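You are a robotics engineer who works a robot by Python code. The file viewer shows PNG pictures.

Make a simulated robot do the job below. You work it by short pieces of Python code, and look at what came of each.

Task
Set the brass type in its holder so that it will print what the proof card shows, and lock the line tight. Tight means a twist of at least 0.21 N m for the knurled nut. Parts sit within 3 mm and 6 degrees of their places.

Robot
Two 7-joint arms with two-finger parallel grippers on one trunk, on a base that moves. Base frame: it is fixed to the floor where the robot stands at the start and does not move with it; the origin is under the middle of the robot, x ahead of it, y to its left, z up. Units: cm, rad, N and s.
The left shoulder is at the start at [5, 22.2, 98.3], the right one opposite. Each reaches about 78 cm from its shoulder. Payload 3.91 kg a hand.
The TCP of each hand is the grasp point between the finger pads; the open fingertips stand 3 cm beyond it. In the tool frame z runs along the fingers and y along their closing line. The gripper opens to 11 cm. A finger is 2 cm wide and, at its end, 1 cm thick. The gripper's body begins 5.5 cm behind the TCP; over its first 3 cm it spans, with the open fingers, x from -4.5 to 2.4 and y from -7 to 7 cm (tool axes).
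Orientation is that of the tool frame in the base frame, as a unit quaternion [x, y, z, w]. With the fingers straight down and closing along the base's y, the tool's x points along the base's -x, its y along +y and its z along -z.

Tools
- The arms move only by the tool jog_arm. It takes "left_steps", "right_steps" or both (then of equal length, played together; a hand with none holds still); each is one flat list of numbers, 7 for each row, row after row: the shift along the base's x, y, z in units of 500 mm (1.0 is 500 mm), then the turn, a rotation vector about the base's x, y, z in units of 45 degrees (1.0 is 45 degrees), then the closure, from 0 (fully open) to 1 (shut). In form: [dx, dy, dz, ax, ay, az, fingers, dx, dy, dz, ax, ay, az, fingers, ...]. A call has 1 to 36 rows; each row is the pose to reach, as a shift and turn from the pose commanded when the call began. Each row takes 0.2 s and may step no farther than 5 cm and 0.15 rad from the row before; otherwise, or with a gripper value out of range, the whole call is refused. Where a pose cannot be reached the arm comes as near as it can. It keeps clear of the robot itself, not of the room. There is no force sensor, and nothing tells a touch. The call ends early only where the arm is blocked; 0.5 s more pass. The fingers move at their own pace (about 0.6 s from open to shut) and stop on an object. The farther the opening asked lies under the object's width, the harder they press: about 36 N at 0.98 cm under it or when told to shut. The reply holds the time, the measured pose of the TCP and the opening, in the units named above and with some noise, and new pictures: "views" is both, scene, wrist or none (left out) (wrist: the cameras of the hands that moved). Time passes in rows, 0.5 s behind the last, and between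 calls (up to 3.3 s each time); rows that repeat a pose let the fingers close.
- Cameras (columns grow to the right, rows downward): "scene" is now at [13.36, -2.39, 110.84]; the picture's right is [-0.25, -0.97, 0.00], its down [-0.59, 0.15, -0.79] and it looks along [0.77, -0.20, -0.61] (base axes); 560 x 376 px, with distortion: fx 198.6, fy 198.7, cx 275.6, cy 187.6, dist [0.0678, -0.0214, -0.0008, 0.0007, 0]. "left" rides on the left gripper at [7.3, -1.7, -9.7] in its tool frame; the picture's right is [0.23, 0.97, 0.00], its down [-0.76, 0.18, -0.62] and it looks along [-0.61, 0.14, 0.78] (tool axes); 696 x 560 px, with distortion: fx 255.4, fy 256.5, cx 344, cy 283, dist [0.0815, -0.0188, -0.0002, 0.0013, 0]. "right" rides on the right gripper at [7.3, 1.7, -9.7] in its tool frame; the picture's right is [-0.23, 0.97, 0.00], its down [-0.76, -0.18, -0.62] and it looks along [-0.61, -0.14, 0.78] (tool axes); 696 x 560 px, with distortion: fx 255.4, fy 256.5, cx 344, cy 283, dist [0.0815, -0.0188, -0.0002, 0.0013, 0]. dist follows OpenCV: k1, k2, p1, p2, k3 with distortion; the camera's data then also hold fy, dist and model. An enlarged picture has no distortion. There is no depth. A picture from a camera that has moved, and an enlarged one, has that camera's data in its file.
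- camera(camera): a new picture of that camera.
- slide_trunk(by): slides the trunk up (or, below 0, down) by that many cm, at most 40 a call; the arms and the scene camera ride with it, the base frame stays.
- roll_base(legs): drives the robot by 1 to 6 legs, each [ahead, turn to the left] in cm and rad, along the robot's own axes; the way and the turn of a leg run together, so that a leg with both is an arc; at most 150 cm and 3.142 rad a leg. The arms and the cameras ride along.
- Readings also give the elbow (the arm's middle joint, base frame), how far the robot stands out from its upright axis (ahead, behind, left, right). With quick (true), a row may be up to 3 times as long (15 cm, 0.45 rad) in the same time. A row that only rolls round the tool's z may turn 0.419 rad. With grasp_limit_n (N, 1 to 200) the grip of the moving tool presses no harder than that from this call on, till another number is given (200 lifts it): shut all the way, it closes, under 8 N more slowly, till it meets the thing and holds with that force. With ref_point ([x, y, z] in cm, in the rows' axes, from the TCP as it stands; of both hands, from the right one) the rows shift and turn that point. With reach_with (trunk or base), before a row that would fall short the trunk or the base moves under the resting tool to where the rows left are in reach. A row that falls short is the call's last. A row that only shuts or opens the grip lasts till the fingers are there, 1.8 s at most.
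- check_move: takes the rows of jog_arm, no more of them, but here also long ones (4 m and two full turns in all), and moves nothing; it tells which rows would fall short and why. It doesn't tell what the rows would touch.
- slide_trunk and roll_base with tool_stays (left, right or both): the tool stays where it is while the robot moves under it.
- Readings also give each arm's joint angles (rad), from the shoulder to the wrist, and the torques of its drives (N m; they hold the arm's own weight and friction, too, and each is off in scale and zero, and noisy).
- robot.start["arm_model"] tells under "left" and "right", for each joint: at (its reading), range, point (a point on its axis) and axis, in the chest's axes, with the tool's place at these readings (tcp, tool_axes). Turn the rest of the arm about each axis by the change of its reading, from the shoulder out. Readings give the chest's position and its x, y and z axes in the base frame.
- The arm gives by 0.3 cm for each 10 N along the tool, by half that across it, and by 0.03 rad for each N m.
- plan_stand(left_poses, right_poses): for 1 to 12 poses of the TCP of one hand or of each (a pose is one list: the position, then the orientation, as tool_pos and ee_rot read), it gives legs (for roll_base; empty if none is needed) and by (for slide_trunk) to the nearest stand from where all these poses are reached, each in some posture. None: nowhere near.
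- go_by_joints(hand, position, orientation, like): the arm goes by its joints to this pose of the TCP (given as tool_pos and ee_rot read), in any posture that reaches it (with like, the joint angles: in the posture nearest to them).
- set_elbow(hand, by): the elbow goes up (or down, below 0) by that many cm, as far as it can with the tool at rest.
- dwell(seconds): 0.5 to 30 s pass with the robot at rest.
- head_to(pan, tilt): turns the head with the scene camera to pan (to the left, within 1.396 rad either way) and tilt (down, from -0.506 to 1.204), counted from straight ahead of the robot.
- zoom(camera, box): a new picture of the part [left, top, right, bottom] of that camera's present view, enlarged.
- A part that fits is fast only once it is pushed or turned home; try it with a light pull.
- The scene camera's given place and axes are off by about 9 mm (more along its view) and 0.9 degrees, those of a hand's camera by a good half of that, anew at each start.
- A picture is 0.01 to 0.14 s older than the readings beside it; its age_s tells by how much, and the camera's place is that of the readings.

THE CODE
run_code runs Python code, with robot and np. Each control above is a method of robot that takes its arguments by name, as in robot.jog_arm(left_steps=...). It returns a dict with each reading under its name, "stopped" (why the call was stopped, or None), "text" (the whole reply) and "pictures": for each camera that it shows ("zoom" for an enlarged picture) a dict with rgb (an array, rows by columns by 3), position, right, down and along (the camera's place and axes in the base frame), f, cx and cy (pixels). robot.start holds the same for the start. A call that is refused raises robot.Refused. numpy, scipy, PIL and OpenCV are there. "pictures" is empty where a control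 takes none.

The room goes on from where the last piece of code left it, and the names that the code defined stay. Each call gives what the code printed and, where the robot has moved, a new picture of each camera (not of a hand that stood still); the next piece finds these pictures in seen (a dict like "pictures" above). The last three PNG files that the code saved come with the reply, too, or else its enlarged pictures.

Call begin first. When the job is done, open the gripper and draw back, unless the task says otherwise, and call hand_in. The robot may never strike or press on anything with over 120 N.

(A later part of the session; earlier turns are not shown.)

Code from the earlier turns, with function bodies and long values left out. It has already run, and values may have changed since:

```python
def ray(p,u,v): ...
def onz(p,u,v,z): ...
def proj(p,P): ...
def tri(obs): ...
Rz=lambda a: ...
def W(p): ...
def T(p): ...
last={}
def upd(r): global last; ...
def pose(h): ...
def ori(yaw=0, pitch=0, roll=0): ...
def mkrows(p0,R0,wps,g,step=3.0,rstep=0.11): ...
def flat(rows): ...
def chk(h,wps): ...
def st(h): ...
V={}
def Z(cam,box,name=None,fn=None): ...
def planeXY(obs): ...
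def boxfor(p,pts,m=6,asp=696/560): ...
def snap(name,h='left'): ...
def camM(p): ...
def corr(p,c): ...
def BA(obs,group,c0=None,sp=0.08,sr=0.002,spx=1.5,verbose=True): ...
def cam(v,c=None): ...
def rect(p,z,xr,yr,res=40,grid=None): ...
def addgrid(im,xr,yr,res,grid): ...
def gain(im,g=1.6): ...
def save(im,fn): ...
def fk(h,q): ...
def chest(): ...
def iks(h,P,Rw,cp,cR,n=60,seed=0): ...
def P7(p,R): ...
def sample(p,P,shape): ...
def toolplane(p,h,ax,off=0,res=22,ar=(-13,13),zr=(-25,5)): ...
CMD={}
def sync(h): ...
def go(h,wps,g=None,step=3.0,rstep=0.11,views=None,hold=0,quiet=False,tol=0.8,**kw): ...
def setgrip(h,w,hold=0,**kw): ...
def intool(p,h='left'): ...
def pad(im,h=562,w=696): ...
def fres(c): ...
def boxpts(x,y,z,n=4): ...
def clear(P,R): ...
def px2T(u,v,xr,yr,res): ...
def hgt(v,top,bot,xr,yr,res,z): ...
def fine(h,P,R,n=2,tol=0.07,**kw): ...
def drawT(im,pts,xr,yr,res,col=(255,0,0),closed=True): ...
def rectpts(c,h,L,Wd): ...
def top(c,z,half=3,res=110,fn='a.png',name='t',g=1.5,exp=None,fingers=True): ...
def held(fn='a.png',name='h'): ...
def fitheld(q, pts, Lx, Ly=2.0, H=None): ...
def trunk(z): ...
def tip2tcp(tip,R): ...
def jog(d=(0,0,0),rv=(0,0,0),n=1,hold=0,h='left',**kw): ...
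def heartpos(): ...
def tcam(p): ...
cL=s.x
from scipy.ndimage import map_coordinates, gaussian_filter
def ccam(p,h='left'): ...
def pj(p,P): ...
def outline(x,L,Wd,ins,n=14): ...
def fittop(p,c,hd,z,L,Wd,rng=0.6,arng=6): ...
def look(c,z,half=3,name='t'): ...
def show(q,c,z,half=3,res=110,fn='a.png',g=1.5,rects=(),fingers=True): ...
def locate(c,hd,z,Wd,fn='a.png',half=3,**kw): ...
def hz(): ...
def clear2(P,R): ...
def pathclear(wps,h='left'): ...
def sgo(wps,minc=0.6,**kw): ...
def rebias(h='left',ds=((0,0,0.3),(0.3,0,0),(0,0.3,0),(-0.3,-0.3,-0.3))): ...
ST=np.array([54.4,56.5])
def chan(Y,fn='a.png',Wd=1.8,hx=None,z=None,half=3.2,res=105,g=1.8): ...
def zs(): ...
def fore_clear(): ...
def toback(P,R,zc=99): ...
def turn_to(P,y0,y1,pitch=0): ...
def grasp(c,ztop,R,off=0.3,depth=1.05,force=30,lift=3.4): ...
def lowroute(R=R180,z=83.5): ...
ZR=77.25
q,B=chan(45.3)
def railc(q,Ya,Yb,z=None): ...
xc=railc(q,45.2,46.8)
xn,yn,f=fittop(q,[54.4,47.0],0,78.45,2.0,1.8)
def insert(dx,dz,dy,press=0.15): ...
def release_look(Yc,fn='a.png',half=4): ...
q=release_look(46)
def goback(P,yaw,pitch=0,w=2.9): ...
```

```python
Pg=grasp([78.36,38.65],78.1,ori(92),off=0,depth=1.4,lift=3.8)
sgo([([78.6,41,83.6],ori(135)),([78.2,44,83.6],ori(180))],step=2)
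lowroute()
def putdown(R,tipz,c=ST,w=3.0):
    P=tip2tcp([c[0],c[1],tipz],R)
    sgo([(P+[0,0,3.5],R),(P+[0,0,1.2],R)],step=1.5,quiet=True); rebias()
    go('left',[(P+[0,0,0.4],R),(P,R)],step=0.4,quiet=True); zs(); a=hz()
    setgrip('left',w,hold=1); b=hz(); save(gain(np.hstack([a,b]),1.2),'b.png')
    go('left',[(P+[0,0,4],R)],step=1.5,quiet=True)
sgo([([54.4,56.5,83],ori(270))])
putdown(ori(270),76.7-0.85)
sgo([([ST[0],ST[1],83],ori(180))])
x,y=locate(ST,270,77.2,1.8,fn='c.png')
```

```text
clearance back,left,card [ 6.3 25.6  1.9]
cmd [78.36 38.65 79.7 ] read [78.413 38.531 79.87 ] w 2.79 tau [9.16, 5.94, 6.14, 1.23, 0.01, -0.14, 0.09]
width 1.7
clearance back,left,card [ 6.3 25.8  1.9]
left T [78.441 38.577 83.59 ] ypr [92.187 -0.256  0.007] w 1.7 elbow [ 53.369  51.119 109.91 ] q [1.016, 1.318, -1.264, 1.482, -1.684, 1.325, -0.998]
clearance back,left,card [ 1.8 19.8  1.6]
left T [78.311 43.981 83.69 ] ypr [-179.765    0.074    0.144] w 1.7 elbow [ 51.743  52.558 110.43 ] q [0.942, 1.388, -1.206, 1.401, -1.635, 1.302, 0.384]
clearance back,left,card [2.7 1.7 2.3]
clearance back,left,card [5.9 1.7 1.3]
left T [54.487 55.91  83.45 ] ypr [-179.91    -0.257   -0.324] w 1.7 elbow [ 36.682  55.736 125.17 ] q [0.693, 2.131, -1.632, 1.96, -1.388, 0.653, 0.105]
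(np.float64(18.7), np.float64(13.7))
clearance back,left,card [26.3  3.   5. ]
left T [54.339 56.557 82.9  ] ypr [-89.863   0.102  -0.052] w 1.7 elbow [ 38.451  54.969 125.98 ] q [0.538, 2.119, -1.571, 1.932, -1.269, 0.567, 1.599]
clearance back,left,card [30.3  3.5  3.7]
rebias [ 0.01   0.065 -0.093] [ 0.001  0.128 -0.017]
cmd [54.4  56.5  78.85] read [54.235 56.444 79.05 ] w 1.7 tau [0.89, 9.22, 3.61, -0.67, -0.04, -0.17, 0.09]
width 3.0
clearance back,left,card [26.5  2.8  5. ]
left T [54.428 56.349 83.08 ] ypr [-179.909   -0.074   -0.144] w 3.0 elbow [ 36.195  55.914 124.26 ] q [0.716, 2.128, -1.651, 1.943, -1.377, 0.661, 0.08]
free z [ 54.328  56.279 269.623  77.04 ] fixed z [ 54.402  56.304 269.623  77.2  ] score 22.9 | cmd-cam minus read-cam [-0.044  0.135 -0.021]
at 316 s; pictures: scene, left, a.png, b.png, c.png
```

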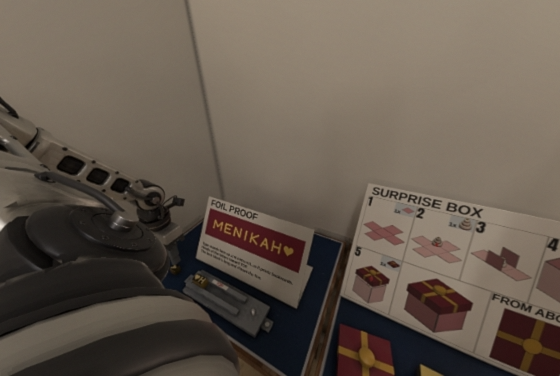

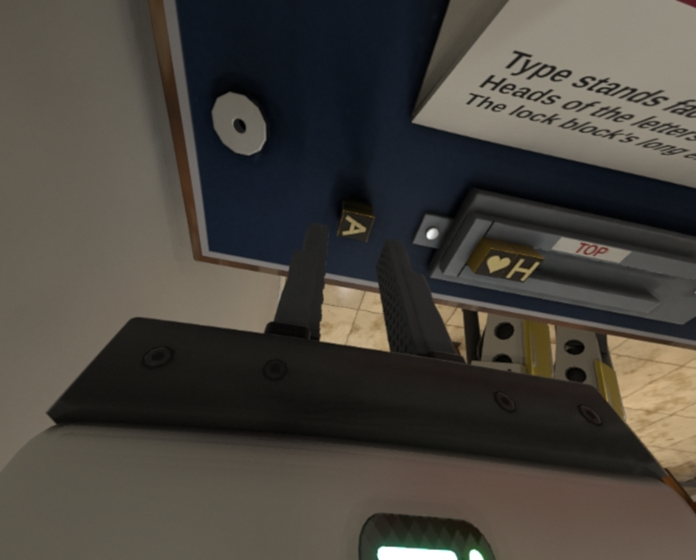

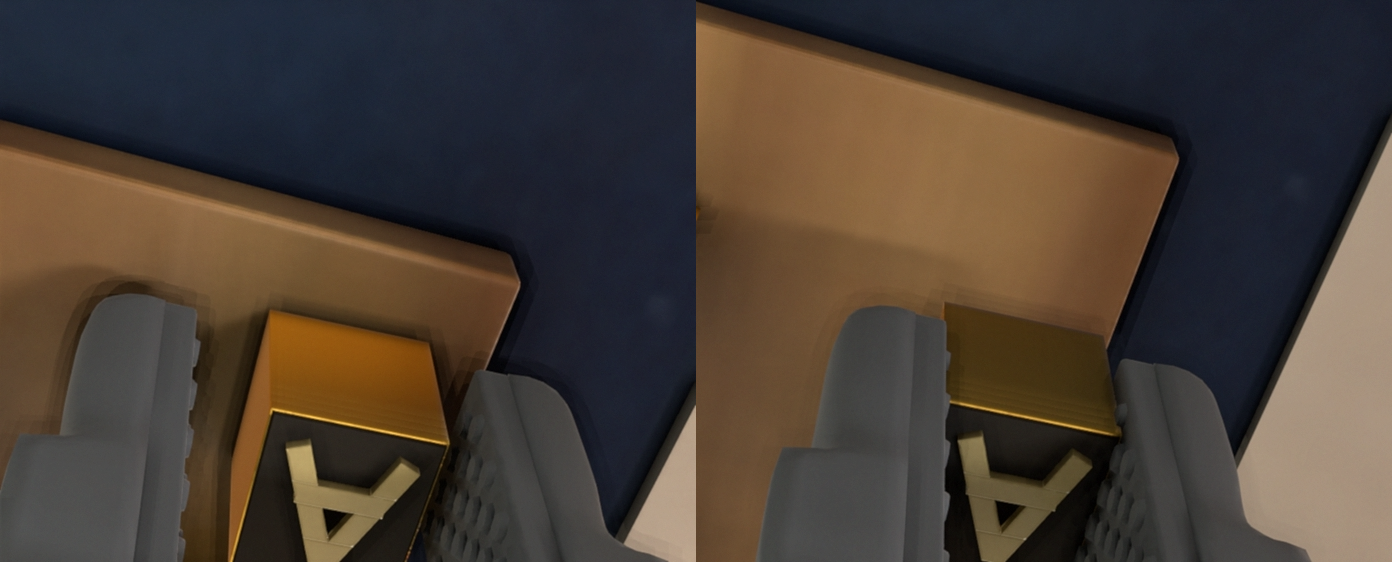

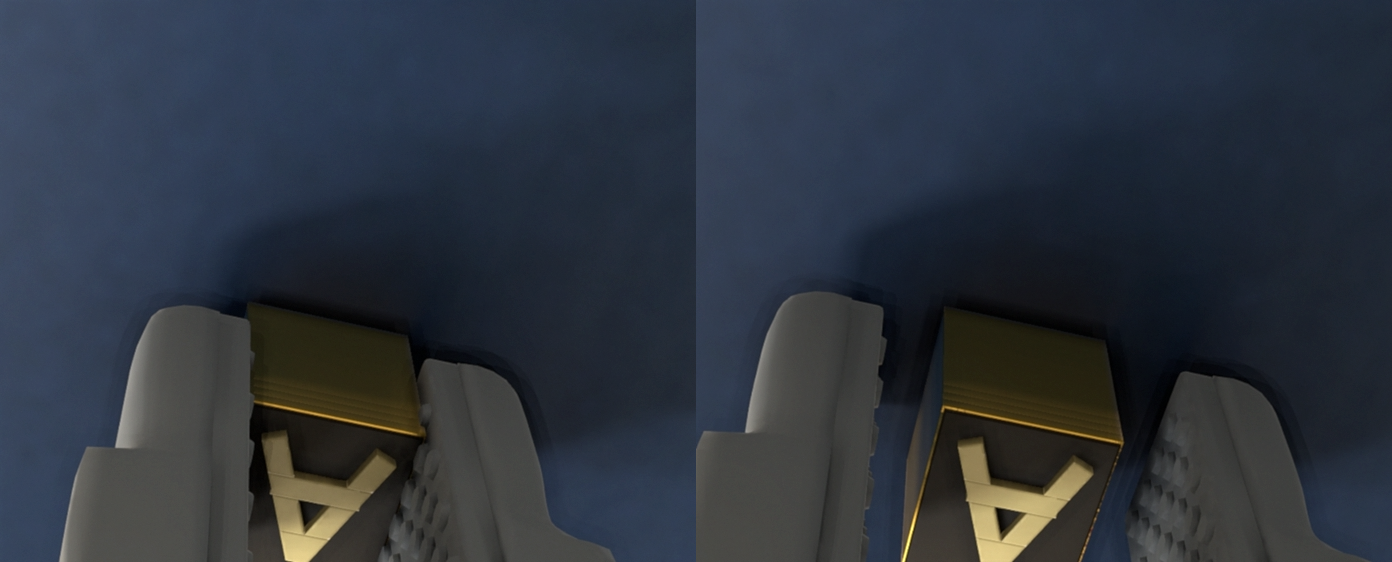

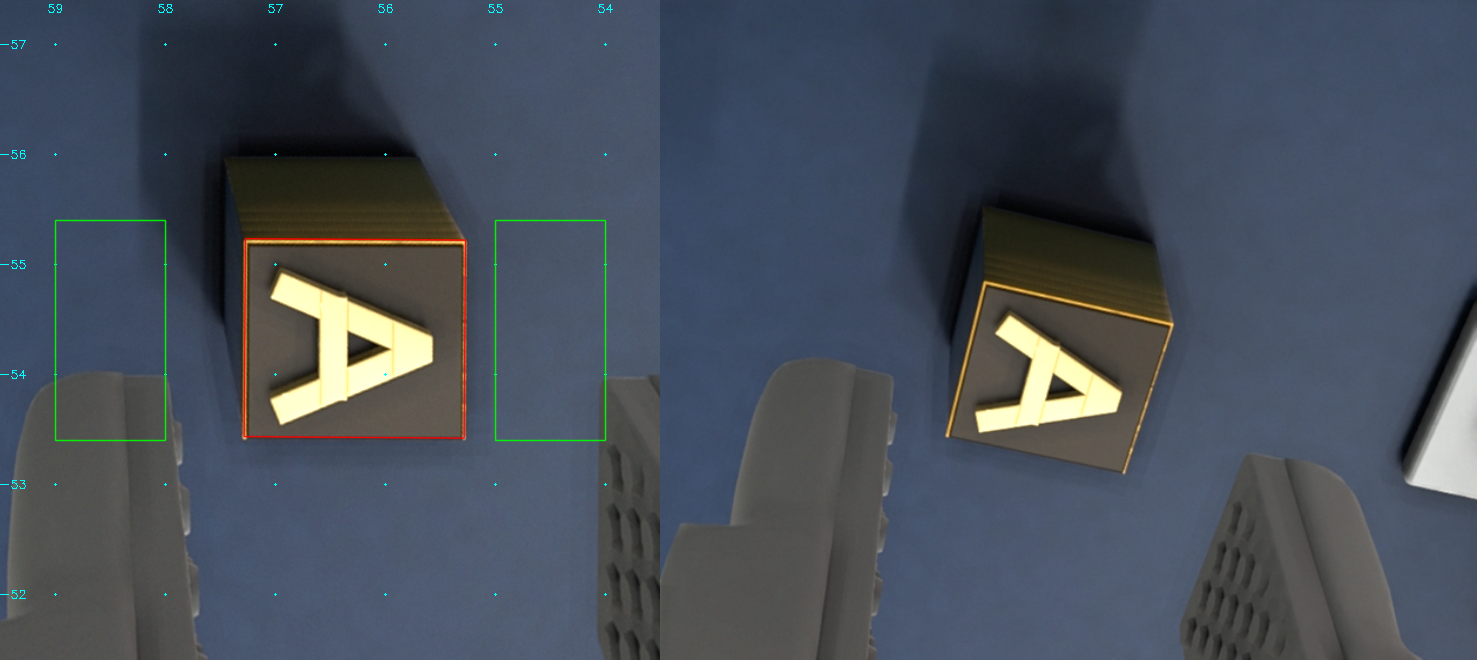

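```python
Pg=grasp([54.36,56.29],77.1,ori(179.6),off=0.3,depth=1.0,lift=4.5)
import shutil; shutil.copy('a.png','c.png')
def tochan(Y,yaw=270,y0=180,lower=True):
    sgo([([54.4,52,84],ori((yaw+y0)/2)),([54.4,min(Y+2,47),84],ori(yaw))],step=2)
    if last['left_elbow'][2]>124:
        upd(robot.set_elbow(hand='left',by=float(120-last['left_elbow'][2]))); st('left')
    sgo([([54.42,Y,84],ori(yaw)),([54.42,Y,82.0],ori(yaw))],step=1.0)
HX=np.array([0.25,-0.03,2.0,2.13,0,0])
tochan(44.15-0.6-0.9-0.25)
q,B=chan(43.5)
xc=railc(q,43.6,45.2)
xn,yn,f=fittop(q,[54.4,45.1],0,78.45,2.0,1.8); print(xn,yn,f)
```

```text
clearance back,left,card [26.5  7.3  5.5]
cmd [54.06  56.292 79.1  ] read [54.125 56.154 79.17 ] w 3.0 tau [0.34, 8.02, 3.62, -0.6, -0.06, -0.18, 0.11]
width 1.92
clearance back,left,card [26.8  7.5  4.5]
left T [54.037 56.139 83.73 ] ypr [179.619  -0.      0.   ] w 1.92 elbow [ 35.623  55.424 124.88 ] q [0.726, 2.152, -1.651, 1.965, -1.381, 0.674, 0.073]
clearance back,left,card [26.8  7.5  5.4]
left T [54.477 44.027 83.93 ] ypr [-90.017  -0.102   0.052] w 1.92 elbow [ 38.975  55.609 124.51 ] q [0.604, 2.063, -1.44, 2.304, -1.791, 0.738, 2.321]
left T [54.467 44.057 83.93 ] ypr [-90.119  -0.102   0.052] w 1.92 elbow [ 35.153  56.838 120.44 ] q [1.016, 2.068, -1.705, 2.306, -1.822, 0.935, 2.25]
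clearance back,left,card [30.3 15.6  4.6]
left T [54.23 42.29 82.2 ] ypr [-90.119  -0.102   0.052] w 1.92 elbow [ 37.375  57.08  119.47 ] q [0.998, 1.988, -1.738, 2.323, -1.922, 0.915, 2.381]
sort bottom centre [54.39 42.65 77.87] X range 53.39 55.39 Y range 41.75 43.55
rails far,near 56.55 52.17 centre 54.36 width 4.38
[54.433 45.282 -0.125 78.174] [54.387 45.368 -0.125 78.45 ] 26.8637642617881
at 327 s; pictures: scene, left, c.png, a.png
```

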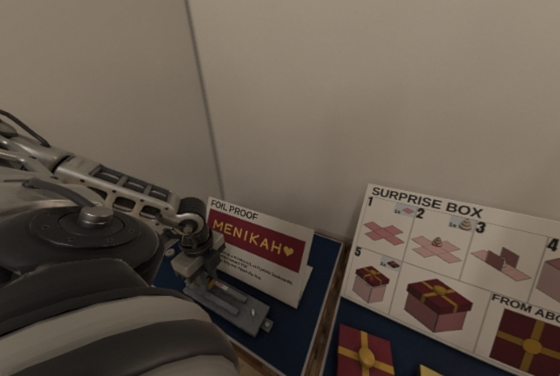

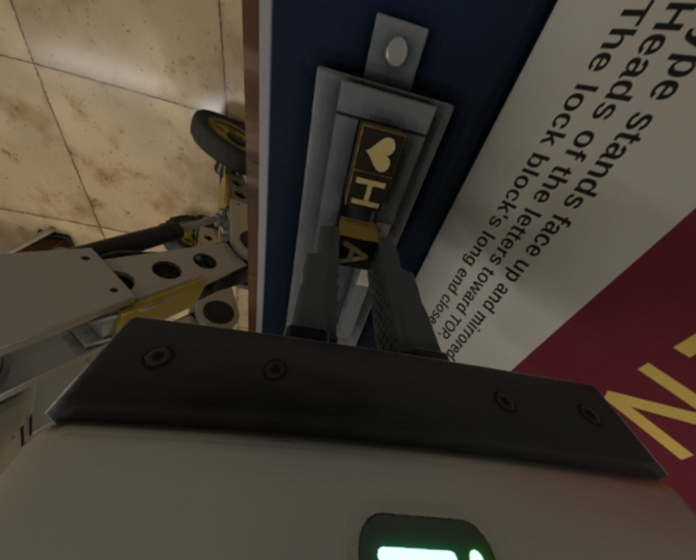

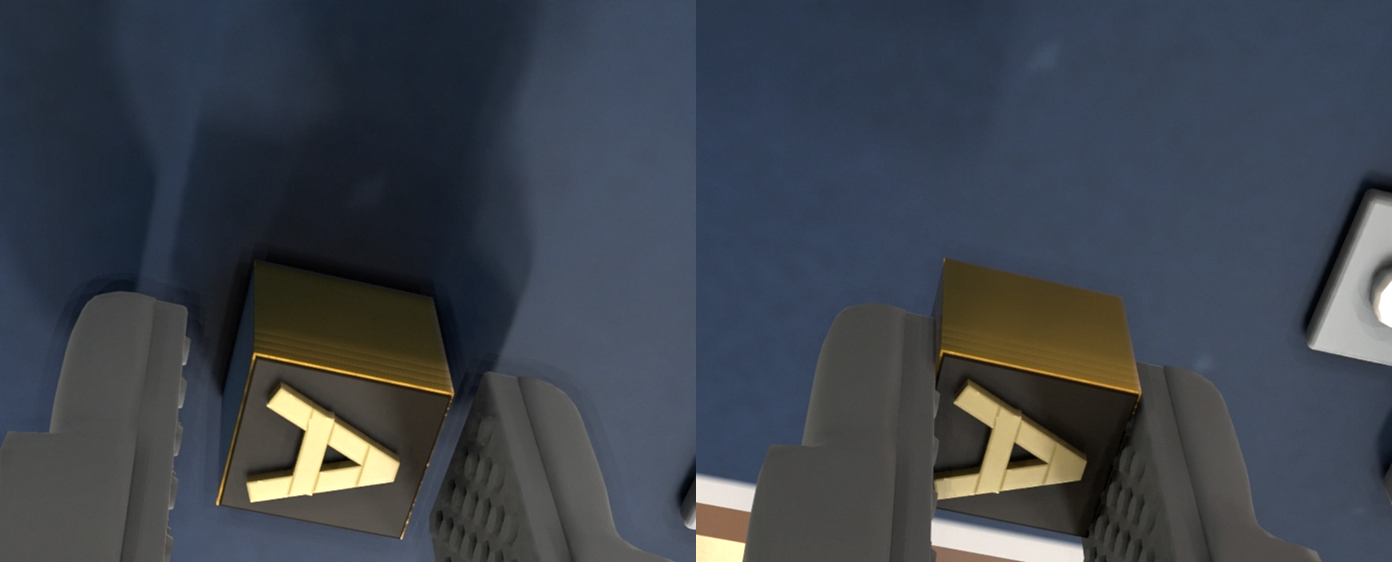

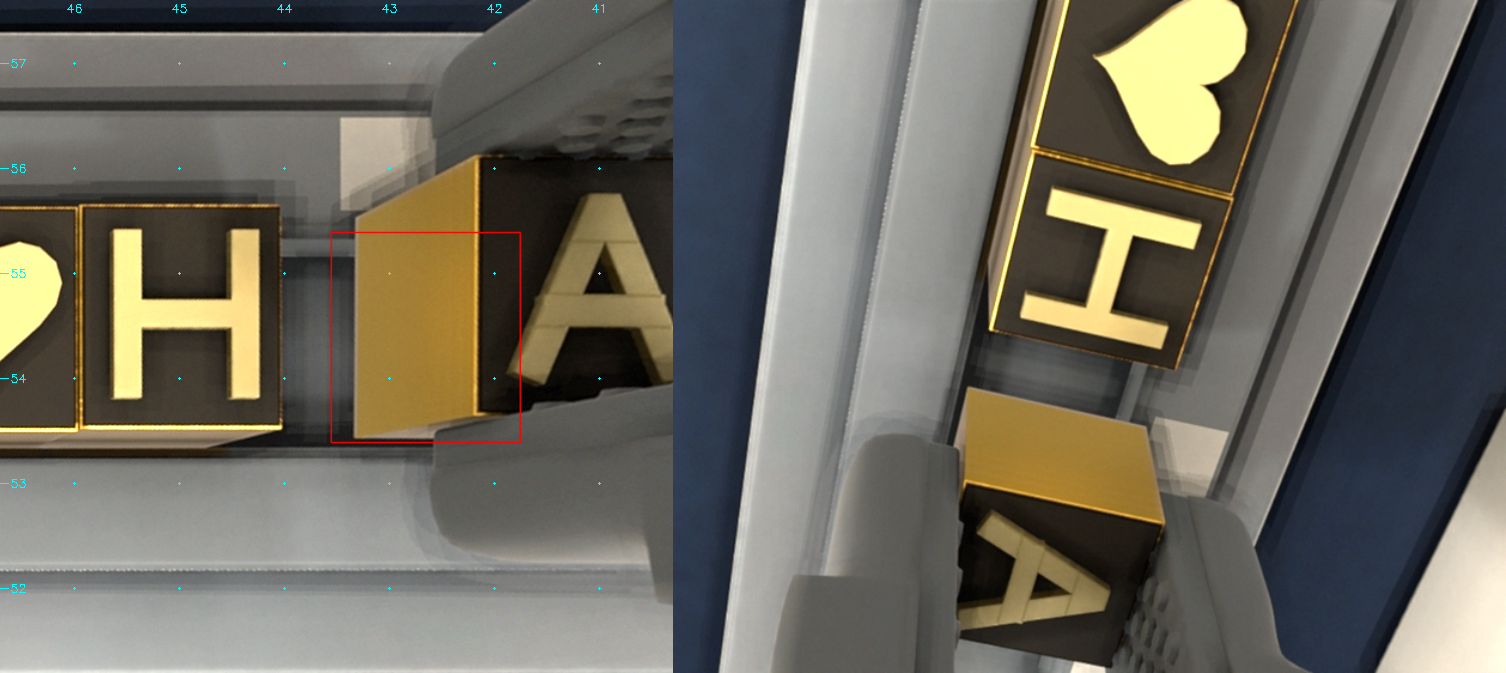

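```python
HX=fitheld(tcam(V['hb']),dict(tnl=(245,354),tnr=(444,394),tfr=(389,537),bnl=(248,259),bnr=(427,298)),1.8)
def plan_insert(q,Yn,Wn,Wd,hx):
    xn,yn,f=fittop(q,[54.4,Yn],0,78.35,2.0,Wn)
    p=T(CMD['left'][0]); ya,yb=(xn[1]-Wn/2-0.6,xn[1]+0.3)
    xc=railc(q,ya,yb,z=xn[3]-1.2)
    P,R=CMD['left']; tc=T(P+R.apply(hx[:3]))
    dx=(xc+xn[0])/2-tc[0]; dz=xn[3]+0.08-tc[2]; dy=xn[1]-Wn/2-(tc[1]+Wd/2)
    print('neighbour',xn,round(f,1),'held top',tc,'dx,dz,dy',np.round([dx,dz,dy],2)); return dx,dz,dy
d=plan_insert(q,45.2,1.8,1.8,HX)
insert(*d)
```

```text
top centre [ 0.213 -0.039  2.106] H 2.033 tilt,yaw deg [1.759 0.31 ] res [-0.  -1.  -0.4  1.1  1.6  0.2  0.2 -0.3 -1.4  0.2]
rails far,near 56.63 52.17 centre 54.4 width 4.46
neighbour [54.433 45.281 -0.122 78.174] 26.9 held top [54.381 42.613 79.894] dx,dz,dy [ 0.04 -1.64  0.87]
cmd [54.456 42.4   81.18 ] read [54.392 42.136 81.31 ] w 1.92 tau [1.43, 4.94, 4.45, 1.72, 0.02, -0.07, 0.06]
cmd [54.456 42.4   80.359] read [54.319 42.355 80.47 ] w 1.92 tau [2.15, 4.72, 5.19, 1.19, -0.15, -0.23, 0.0]
cmd [54.456 43.068 80.359] read [54.328 42.819 80.47 ] w 1.92 tau [2.15, 5.07, 5.41, 0.94, -0.35, -0.22, 0.05]
cmd [54.456 43.418 80.359] read [54.39  42.938 80.57 ] w 1.92 tau [1.18, 7.09, 4.77, -1.39, -0.88, 0.35, -0.04]
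at 331 s; pictures: scene, left, b.png
```

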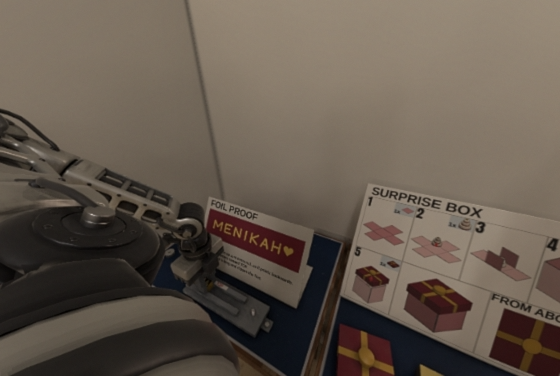

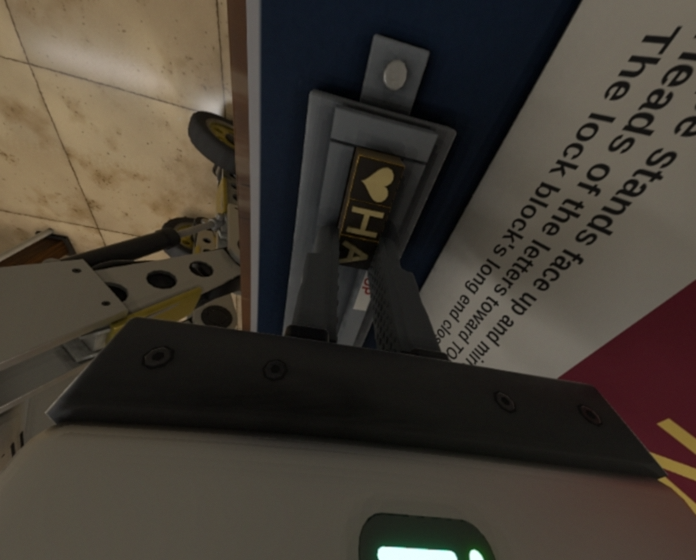

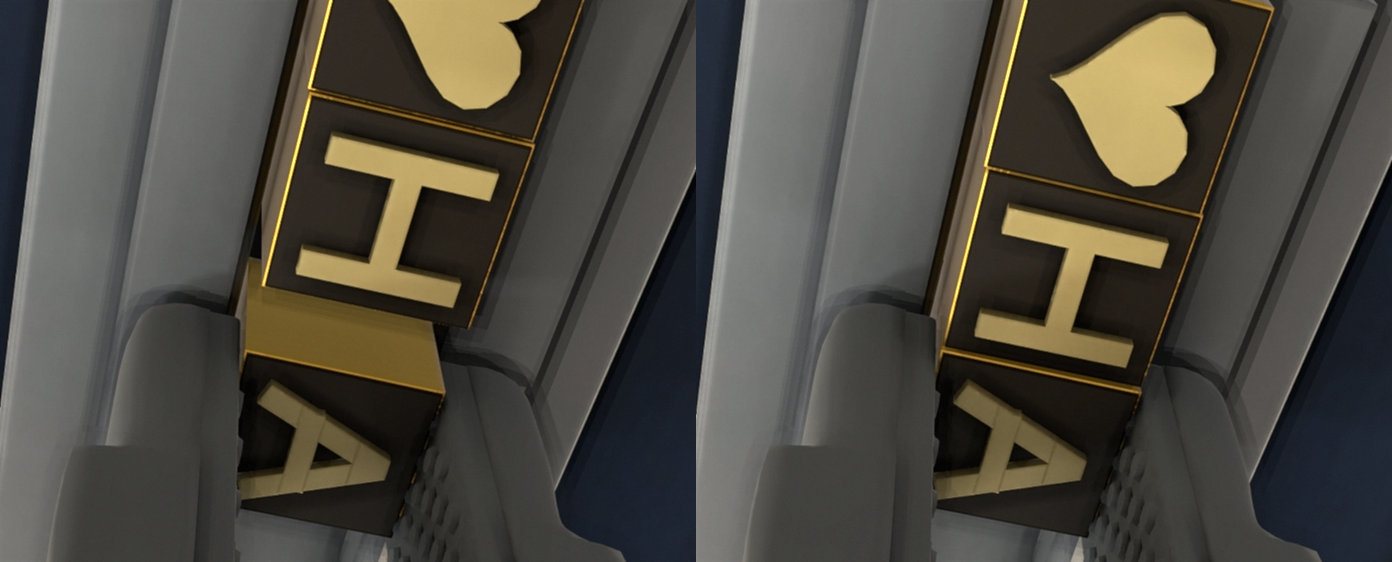

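```python
q=release_look(45)
y0=toback(None,None)
upd(robot.set_elbow(hand='left',by=float(np.clip(116-last['left_elbow'][2],-20,0))))
turn_to([78,40,99],y0,60)
Rk=ori(-18,4); Pk=tip2tcp([83.6,39.8,76.7],Rk)
print(chk('left',[([80,40,99],ori(20)),([83,40,99],Rk),(Pk+[0,0,4],Rk),(Pk,Rk)]))
print(pathclear([([80,40,99],ori(20)),([83,40,99],Rk),(Pk+[0,0,4],Rk),(Pk,Rk)]))
```

```text
width 2.82
left T [54.559 40.033 83.45 ] ypr [-90.119  -0.002  -0.256] w 2.82 elbow [ 38.141  57.166 118.58 ] q [1.026, 1.962, -1.7, 2.377, -1.916, 0.993, 2.452]
clearance back,left,card [20.7 12.   4.3]
clearance back,left,card [ 6.3 11.9  2.9]
left T [77.98  39.774 99.08 ] ypr [59.995 -0.2    0.16 ] w 2.82 elbow [ 52.501  52.33  114.03 ] q [1.349, 1.401, -1.213, 1.553, -1.607, 1.712, -1.574]
left hand would fall short: row 3, 4 (row 3: joint 7 at its end (1 is at the shoulder); short by 8.6 cm and 0.017 rad; another posture of the arm reaches the last pose; with reach_with the robot looks for a place from which the rows are in reach)
[ 2.6 23.1  1.7]
at 343 s; pictures: scene, left, a.png
```

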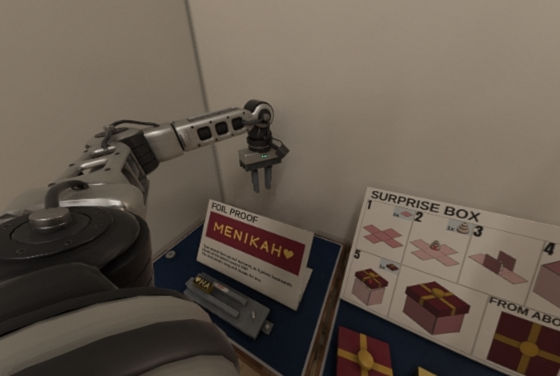

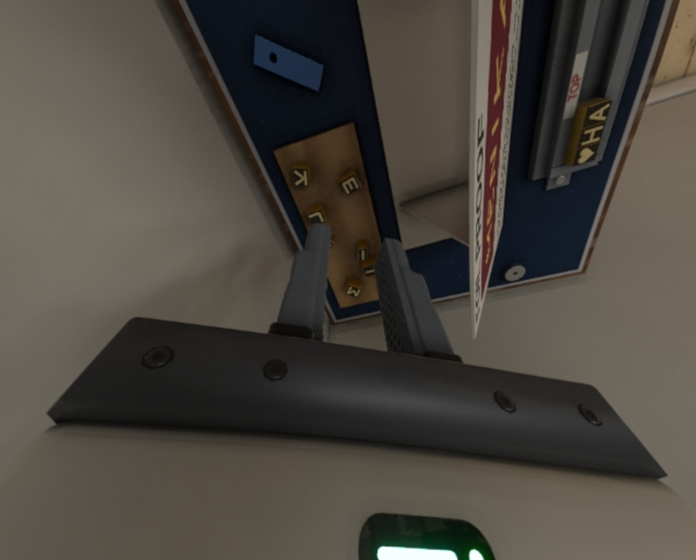

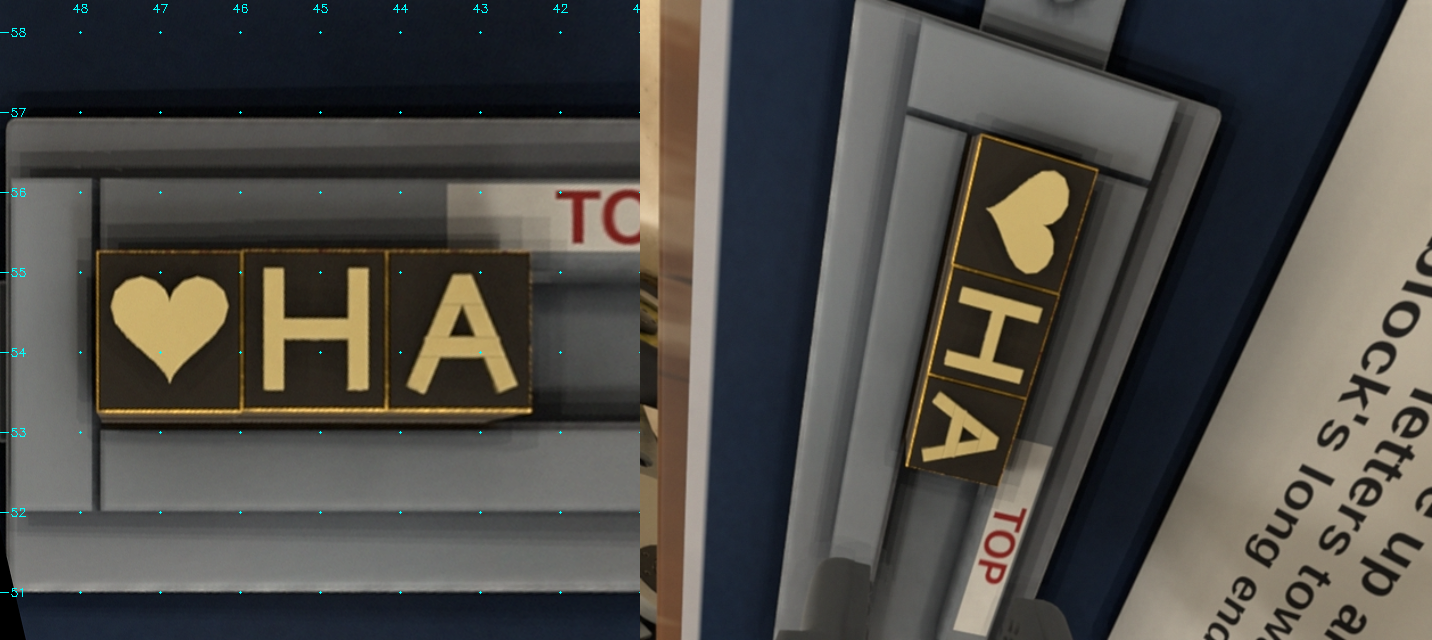

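```python
for o in [(-12,4),(-9,4),(-6,4),(72,15),(72,25)]:
    Rk=ori(*o); Pk=tip2tcp([83.6,39.8,76.7],Rk); w=[([80,40,99],ori((60+o[0])/2)),([Pk[0],Pk[1],99],Rk),(Pk+[0,0,4],Rk),(Pk,Rk)]
    print(o,pathclear(w),chk('left',w)[:120])
```

```text
(-12, 4) [ 2.6 23.3  1.7] every row is in reach
(-9, 4) [ 2.7 23.3  1.8] every row is in reach
(-6, 4) [ 2.7 23.3  1.9] every row is in reach
(72, 15) [ 1.3 24.4  5. ] every row is in reach
(72, 25) [ 1.8 24.4  5. ] every row is in reach
at 343 s; pictures: scene
```

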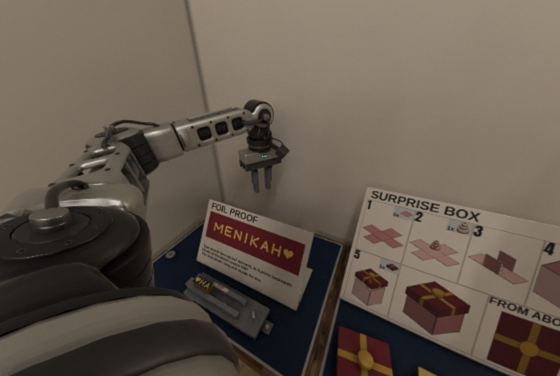

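```python
Rk=ori(-11,0); w=[([80,40,99],ori(25)),([83.2,39.8,99],Rk),([83.2,39.8,84],Rk),([83.6,39.8,79.7],Rk)]
t=chk('left',w); print(t)
assert 'every row' in t
setgrip('left',3.2)
sgo(w[:2]); sgo(w[2:3],step=2.5); print(fore_clear())
x,y=locate([83.6,39.8],252,78.0,1.8)
```

```text
every row is in reach
width 3.21
clearance back,left,card [ 2.2 23.3  5. ]
left T [83.118 39.76  99.05 ] ypr [-11.153  -0.21   -0.092] w 3.21 elbow [ 56.149  49.146 113.4  ] q [1.375, 1.229, -1.192, 1.276, -1.691, 1.74, -2.936]
clearance back,left,card [ 2.2 23.6  2.9]
left T [83.261 39.802 84.01 ] ypr [-11.047  -0.105  -0.046] w 3.21 elbow [ 56.606  48.106 109.48 ] q [1.107, 1.171, -1.316, 1.178, -1.669, 1.344, -2.96]
(np.float64(13.0), np.float64(21.3))
free z [ 83.37   39.876 251.565  78.301] fixed z [ 83.519  39.894 251.565  78.   ] score 27.5 | cmd-cam minus read-cam [ 0.017  0.002 -0.059]
at 348 s; pictures: scene, left, a.png
```

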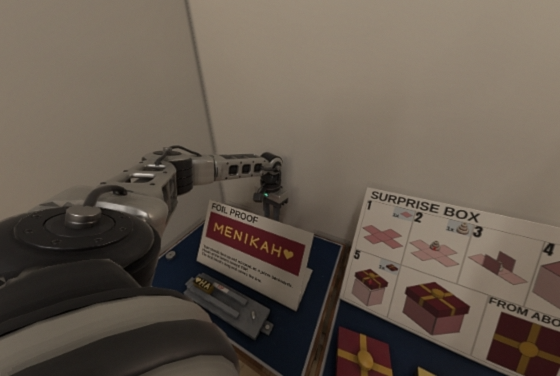

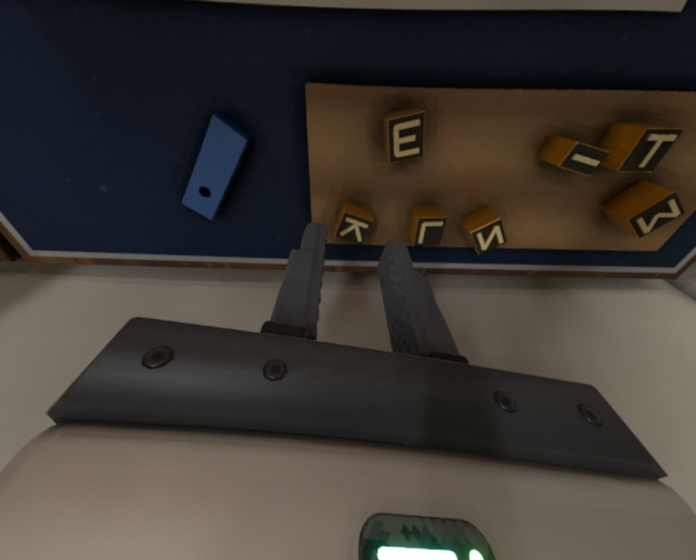

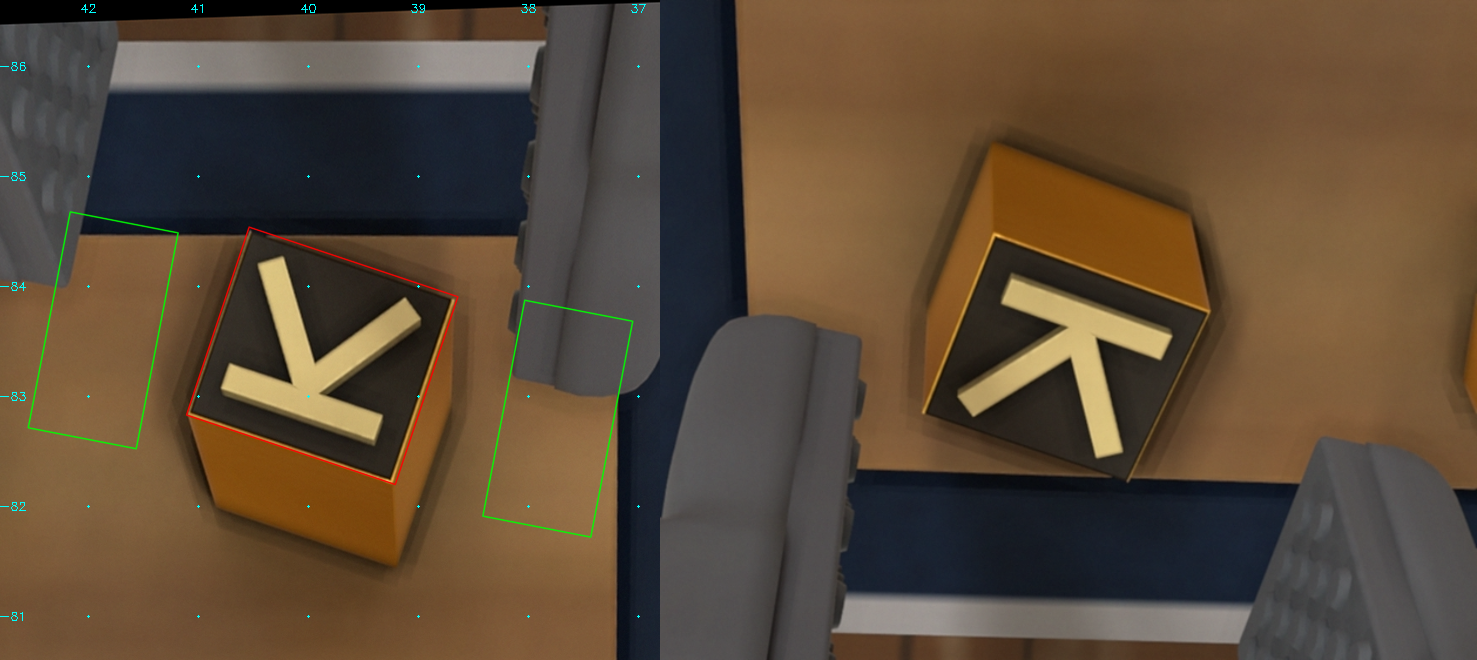

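```python
Pg=grasp([83.5,39.89],78.05,ori(-11),off=0,depth=1.4,lift=4.6)
```

```text
clearance back,left,card [ 1.9 23.6  2.7]
cmd [83.5  39.89 79.65] read [83.562 39.848 79.67 ] w 3.21 tau [10.98, 5.19, 5.59, 1.17, 0.06, -0.03, 0.07]
width 1.91
clearance back,left,card [ 1.9 23.6  2.8]
left T [83.551 39.914 84.35 ] ypr [-11.047  -0.105  -0.046] w 1.91 elbow [ 56.474  47.948 109.55 ] q [1.11, 1.162, -1.302, 1.159, -1.674, 1.358, -2.972]
at 353 s; pictures: scene, left, a.png
```

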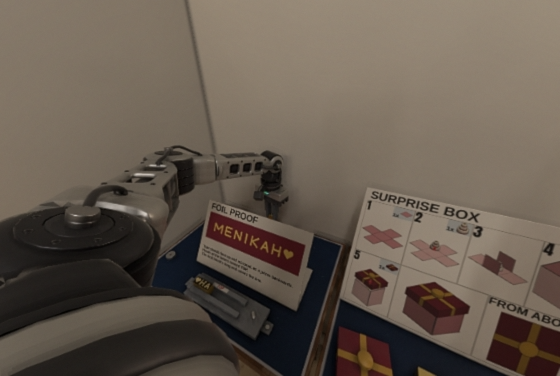

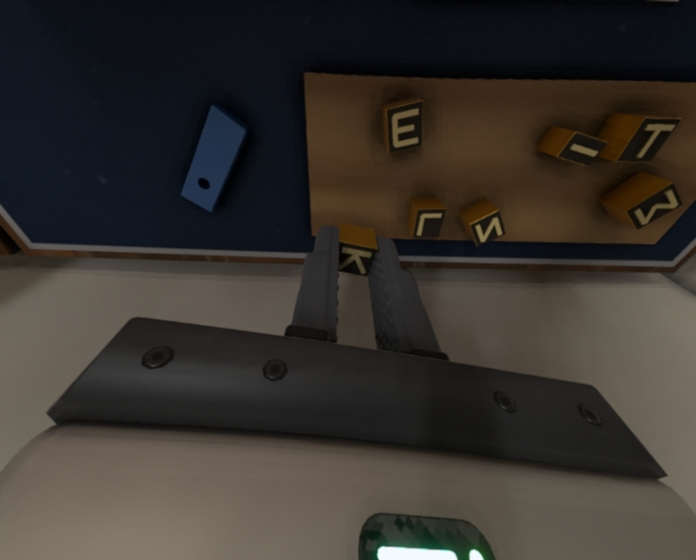

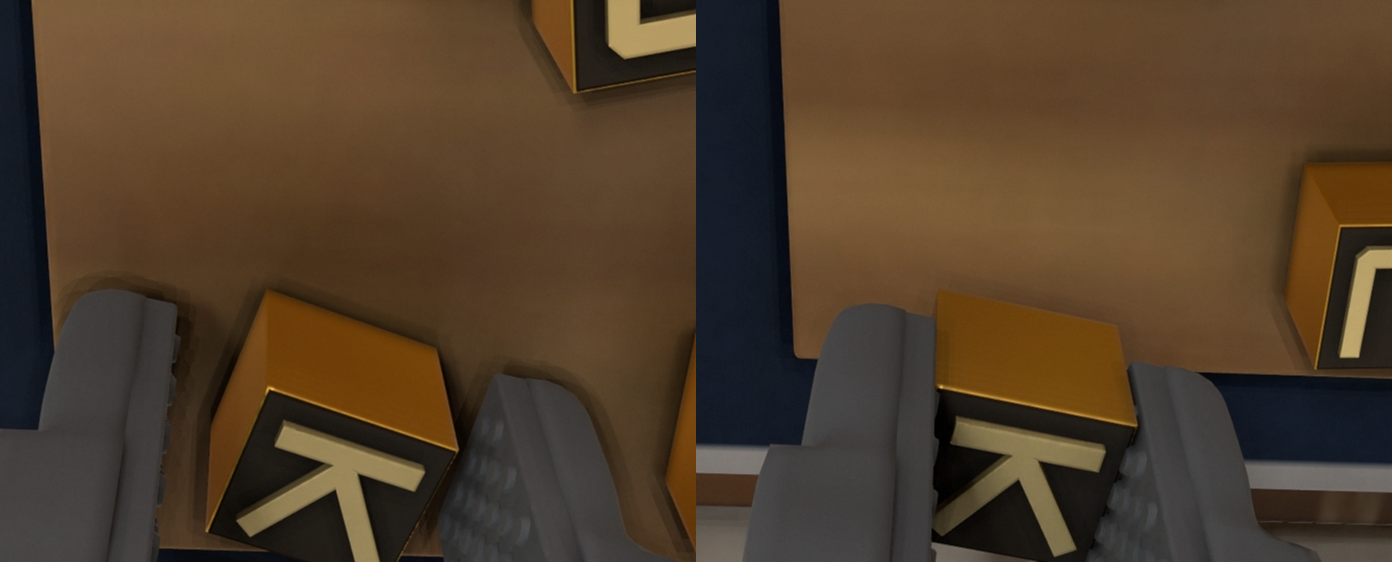

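```python
sgo([([81,41,84.5],ori(20)),([79.5,42,84.3],ori(90))],step=2)
sgo([([78.6,43,84],ori(135)),([78.2,45,83.8],ori(180))],step=2)
lowroute()
sgo([([54.4,56.5,83],ori(90))])
putdown(ori(90),76.65-0.8)
sgo([([ST[0],ST[1],83],ori(180)),([ST[0],ST[1],83],ori(270))])
x,y=locate(ST,0,77.15,1.8,fn='c.png')
```

```text
clearance back,left,card [ 1.9 22.2  2.3]
left T [79.581 42.012 84.2  ] ypr [90.138 -0.152  0.206] w 1.91 elbow [ 53.076  51.215 110.83 ] q [0.998, 1.323, -1.246, 1.367, -1.655, 1.316, -1.159]
clearance back,left,card [ 1.8 18.8  2.1]
left T [78.177 44.898 83.88 ] ypr [179.982   0.074   0.144] w 1.91 elbow [ 51.606  52.236 111.28 ] q [0.916, 1.388, -1.203, 1.372, -1.627, 1.279, 0.349]
clearance back,left,card [2.7 1.7 2.3]
clearance back,left,card [5.9 1.7 1.3]
left T [54.542 55.715 83.51 ] ypr [179.873   0.144  -0.073] w 1.91 elbow [ 39.096  54.795 126.8  ] q [0.511, 2.101, -1.555, 1.95, -1.311, 0.546, 0.082]
(np.float64(18.6), np.float64(14.6))
clearance back,left,card [25.7  7.2  5.1]
left T [54.423 56.271 83.06 ] ypr [90.239  0.256 -0.003] w 1.91 elbow [ 37.217  56.038 125.66 ] q [0.682, 2.096, -1.66, 1.927, -1.382, 0.618, -1.473]
clearance back,left,card [30.3  7.9  3.7]
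rebias [-0.058 -0.152  0.065] [ 0.013 -0.039 -0.081]
cmd [54.4  56.5  78.85] read [54.438 56.505 78.82 ] w 1.91 tau [0.51, 7.44, 3.42, -0.38, -0.01, -0.22, 0.11]
width 2.99
clearance back,left,card [25.8  2.8  5. ]
left T [54.351 56.54  83.15 ] ypr [-89.915  -0.05    0.154] w 2.99 elbow [ 42.643  53.415 128.28 ] q [0.213, 2.098, -1.428, 1.918, -1.051, 0.387, 1.473]
free z [54.263 56.595 -0.329 76.998] fixed z [54.242 56.663 -0.329 77.15 ] score 22.0 | cmd-cam minus read-cam [-0.039  0.018 -0.078]
at 381 s; pictures: scene, left, b.png, c.png
```

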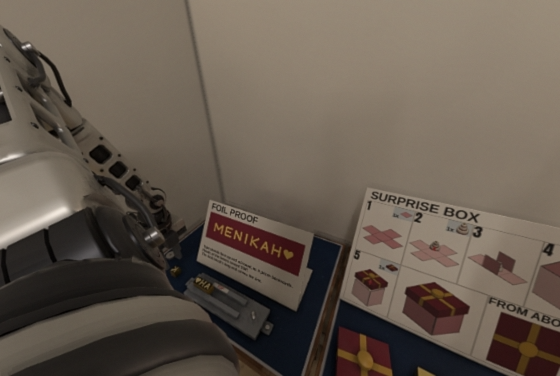

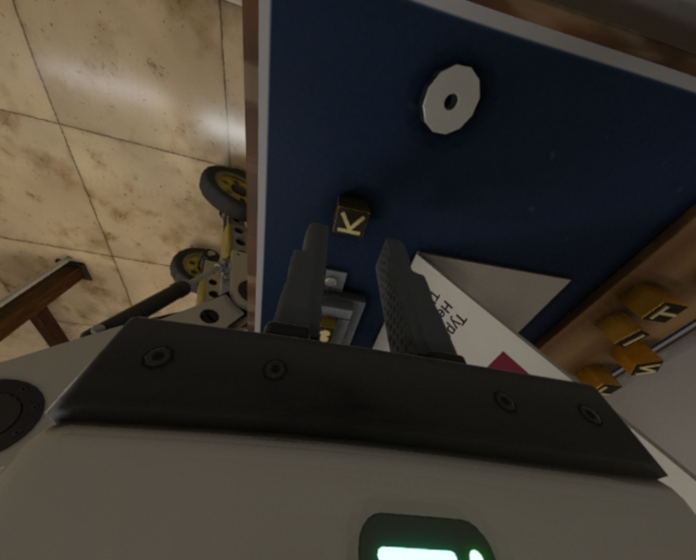

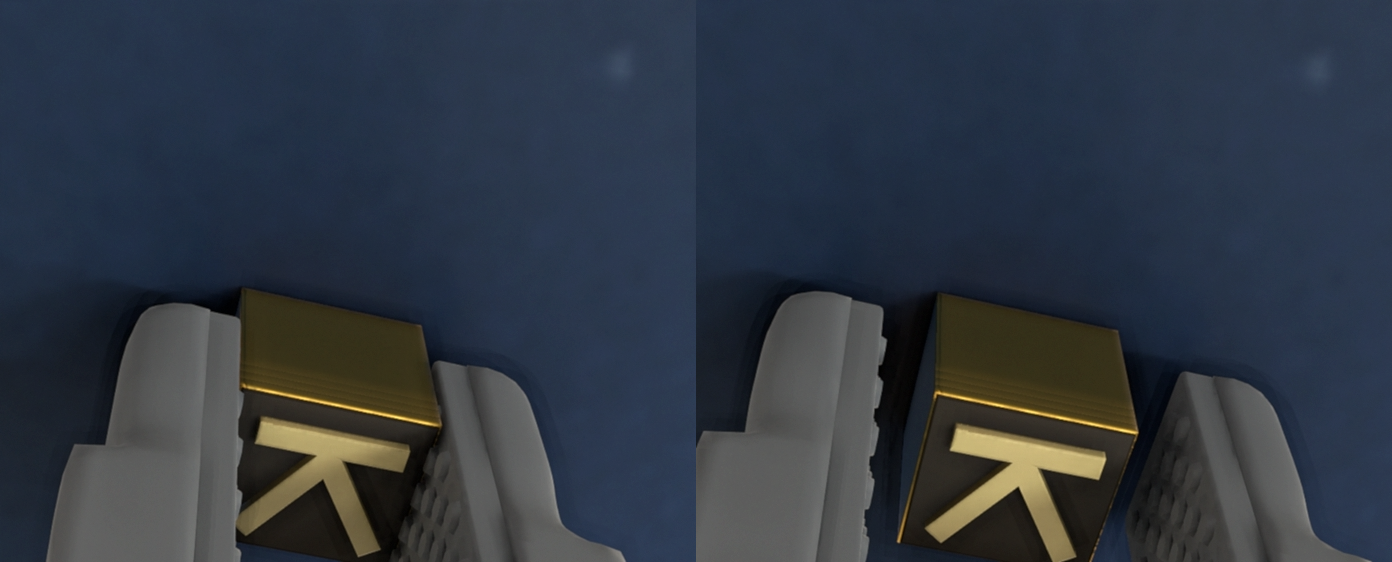

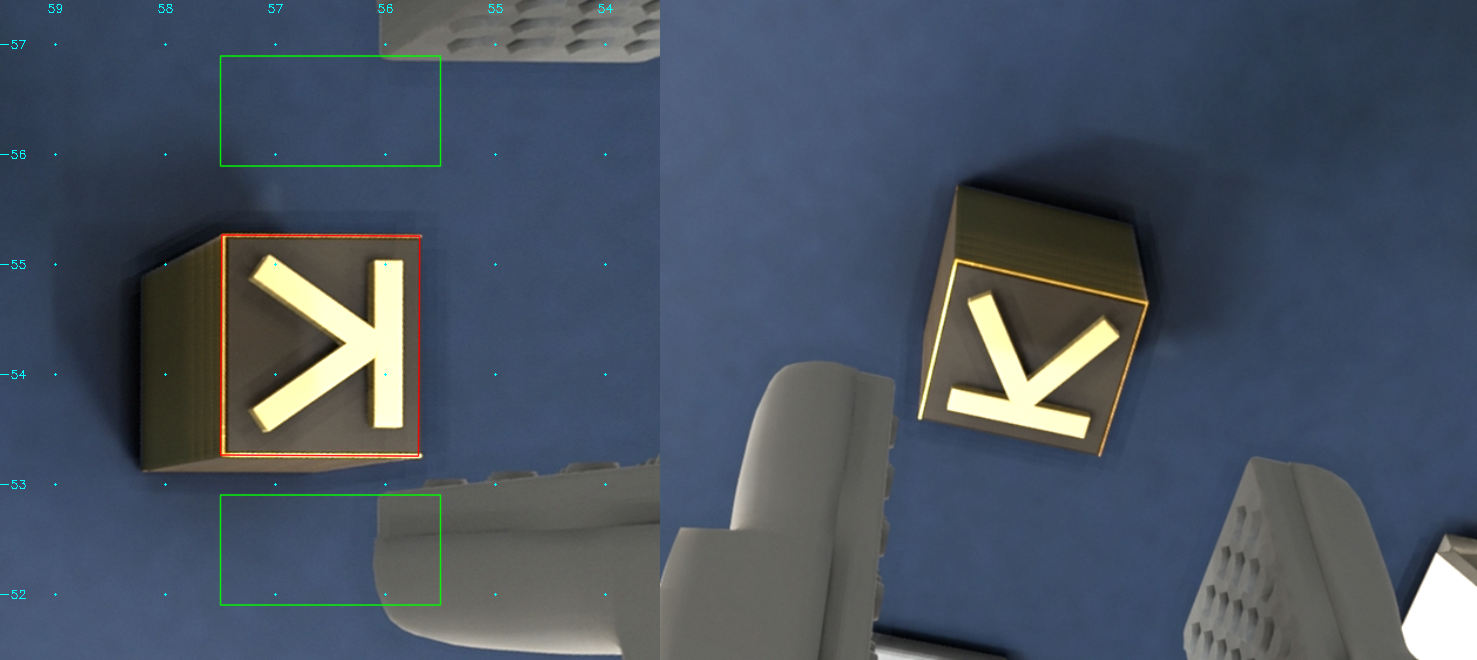

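```python
def heldx(Wd,z=2.05,name='hb'):
    q=corr(tcam(V[name]),cL); xs=np.arange(0.4,2.2,0.01); ys=np.linspace(-0.7,0.7,29); XX,YY=np.meshgrid(xs,ys,indexing='ij')
    im=sample(q,np.stack([XX.ravel(),YY.ravel(),np.full(XX.size,z)],1),XX.shape).astype(float)
    pr=(im[...,0]-im[...,2]).mean(1); g=np.gradient(gaussian_filter(pr,1.5)); 
    # edge: dark top -> gold side ; the darkest inner band lies just inside
    cand=[i for i in range(15,len(xs)-15) if g[i]==g[max(0,i-8):i+9].max() and g[i]>0.3*g.max()]
    i=max(cand,key=lambda i:pr[i:i+15].mean()-pr[i-15:i-3].mean()+0.5*pr[i+10:i+40].mean())
    print('near edge x',round(xs[i]+0.03,2),'cands',[round(xs[k],2) for k in cand]); return np.array([xs[i]+0.03-Wd/2,-0.035,z,2.13,0,0])
Pg=grasp([54.26,56.61],77.05,ori(269.7),off=0.3,depth=1.0,lift=4.8); shutil.copy('a.png','c.png')
HX=heldx(1.8)
def tochan2(Yn,Wn,Wd):
    Y=Yn-Wn/2-0.6-Wd/2-HX[0]
    sgo([([54.4,max(Y,44),84],ori(270))],step=2)
    if last['left_elbow'][2]>122:
        upd(robot.set_elbow(hand='left',by=float(118-last['left_elbow'][2]))); st('left')
    sgo([([54.42,Y,83.6],ori(270)),([54.42,Y,82.0],ori(270))],step=1.0)
    q,B=chan(Yn-1.5,Wd=Wd); return plan_insert(q,Yn,Wn,Wd,HX)
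d=tochan2(43.35,1.8,1.8)
```

```text
clearance back,left,card [30.3  3.5  4.4]
cmd [54.258 56.31  79.05 ] read [54.229 56.266 79.11 ] w 2.99 tau [2.66, 11.13, 2.08, -0.83, 0.13, -0.09, 0.02]
width 1.93
clearance back,left,card [30.4  3.7  3.4]
left T [54.276 56.251 83.98 ] ypr [-89.915   0.052   0.102] w 1.93 elbow [ 42.261  53.397 129.03 ] q [0.23, 2.133, -1.433, 1.946, -1.049, 0.401, 1.471]
near edge x 1.16 cands [np.float64(1.13)]
clearance back,left,card [30.3  3.7  5.5]
left T [54.32  43.987 84.09 ] ypr [-89.915   0.052   0.102] w 1.93 elbow [ 48.623  49.23  131.07 ] q [-0.213, 2.203, -0.976, 2.292, -1.857, 0.281, 2.597]
left T [54.251 43.998 84.08 ] ypr [-89.915  -0.      0.   ] w 1.92 elbow [ 33.31   57.317 117.29 ] q [1.304, 2.086, -1.916, 2.299, -1.88, 1.056, 2.222]
clearance back,left,card [30.3 16.   4.6]
left T [54.227 40.644 82.13 ] ypr [-89.863  -0.      0.   ] w 1.92 elbow [ 37.131  57.841 116.89 ] q [1.288, 1.958, -1.983, 2.33, -1.997, 1.019, 2.423]
sort bottom centre [54.385 40.95  77.82 ] X range 53.39 55.39 Y range 40.05 41.85
rails far,near 56.57 52.16 centre 54.365 width 4.41
neighbour [54.426 43.282 -0.219 78.357] 26.1 held top [54.385 40.95  79.95 ] dx,dz,dy [ 0.01 -1.51  0.53]
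at 392 s; pictures: scene, left, c.png, a.png
```

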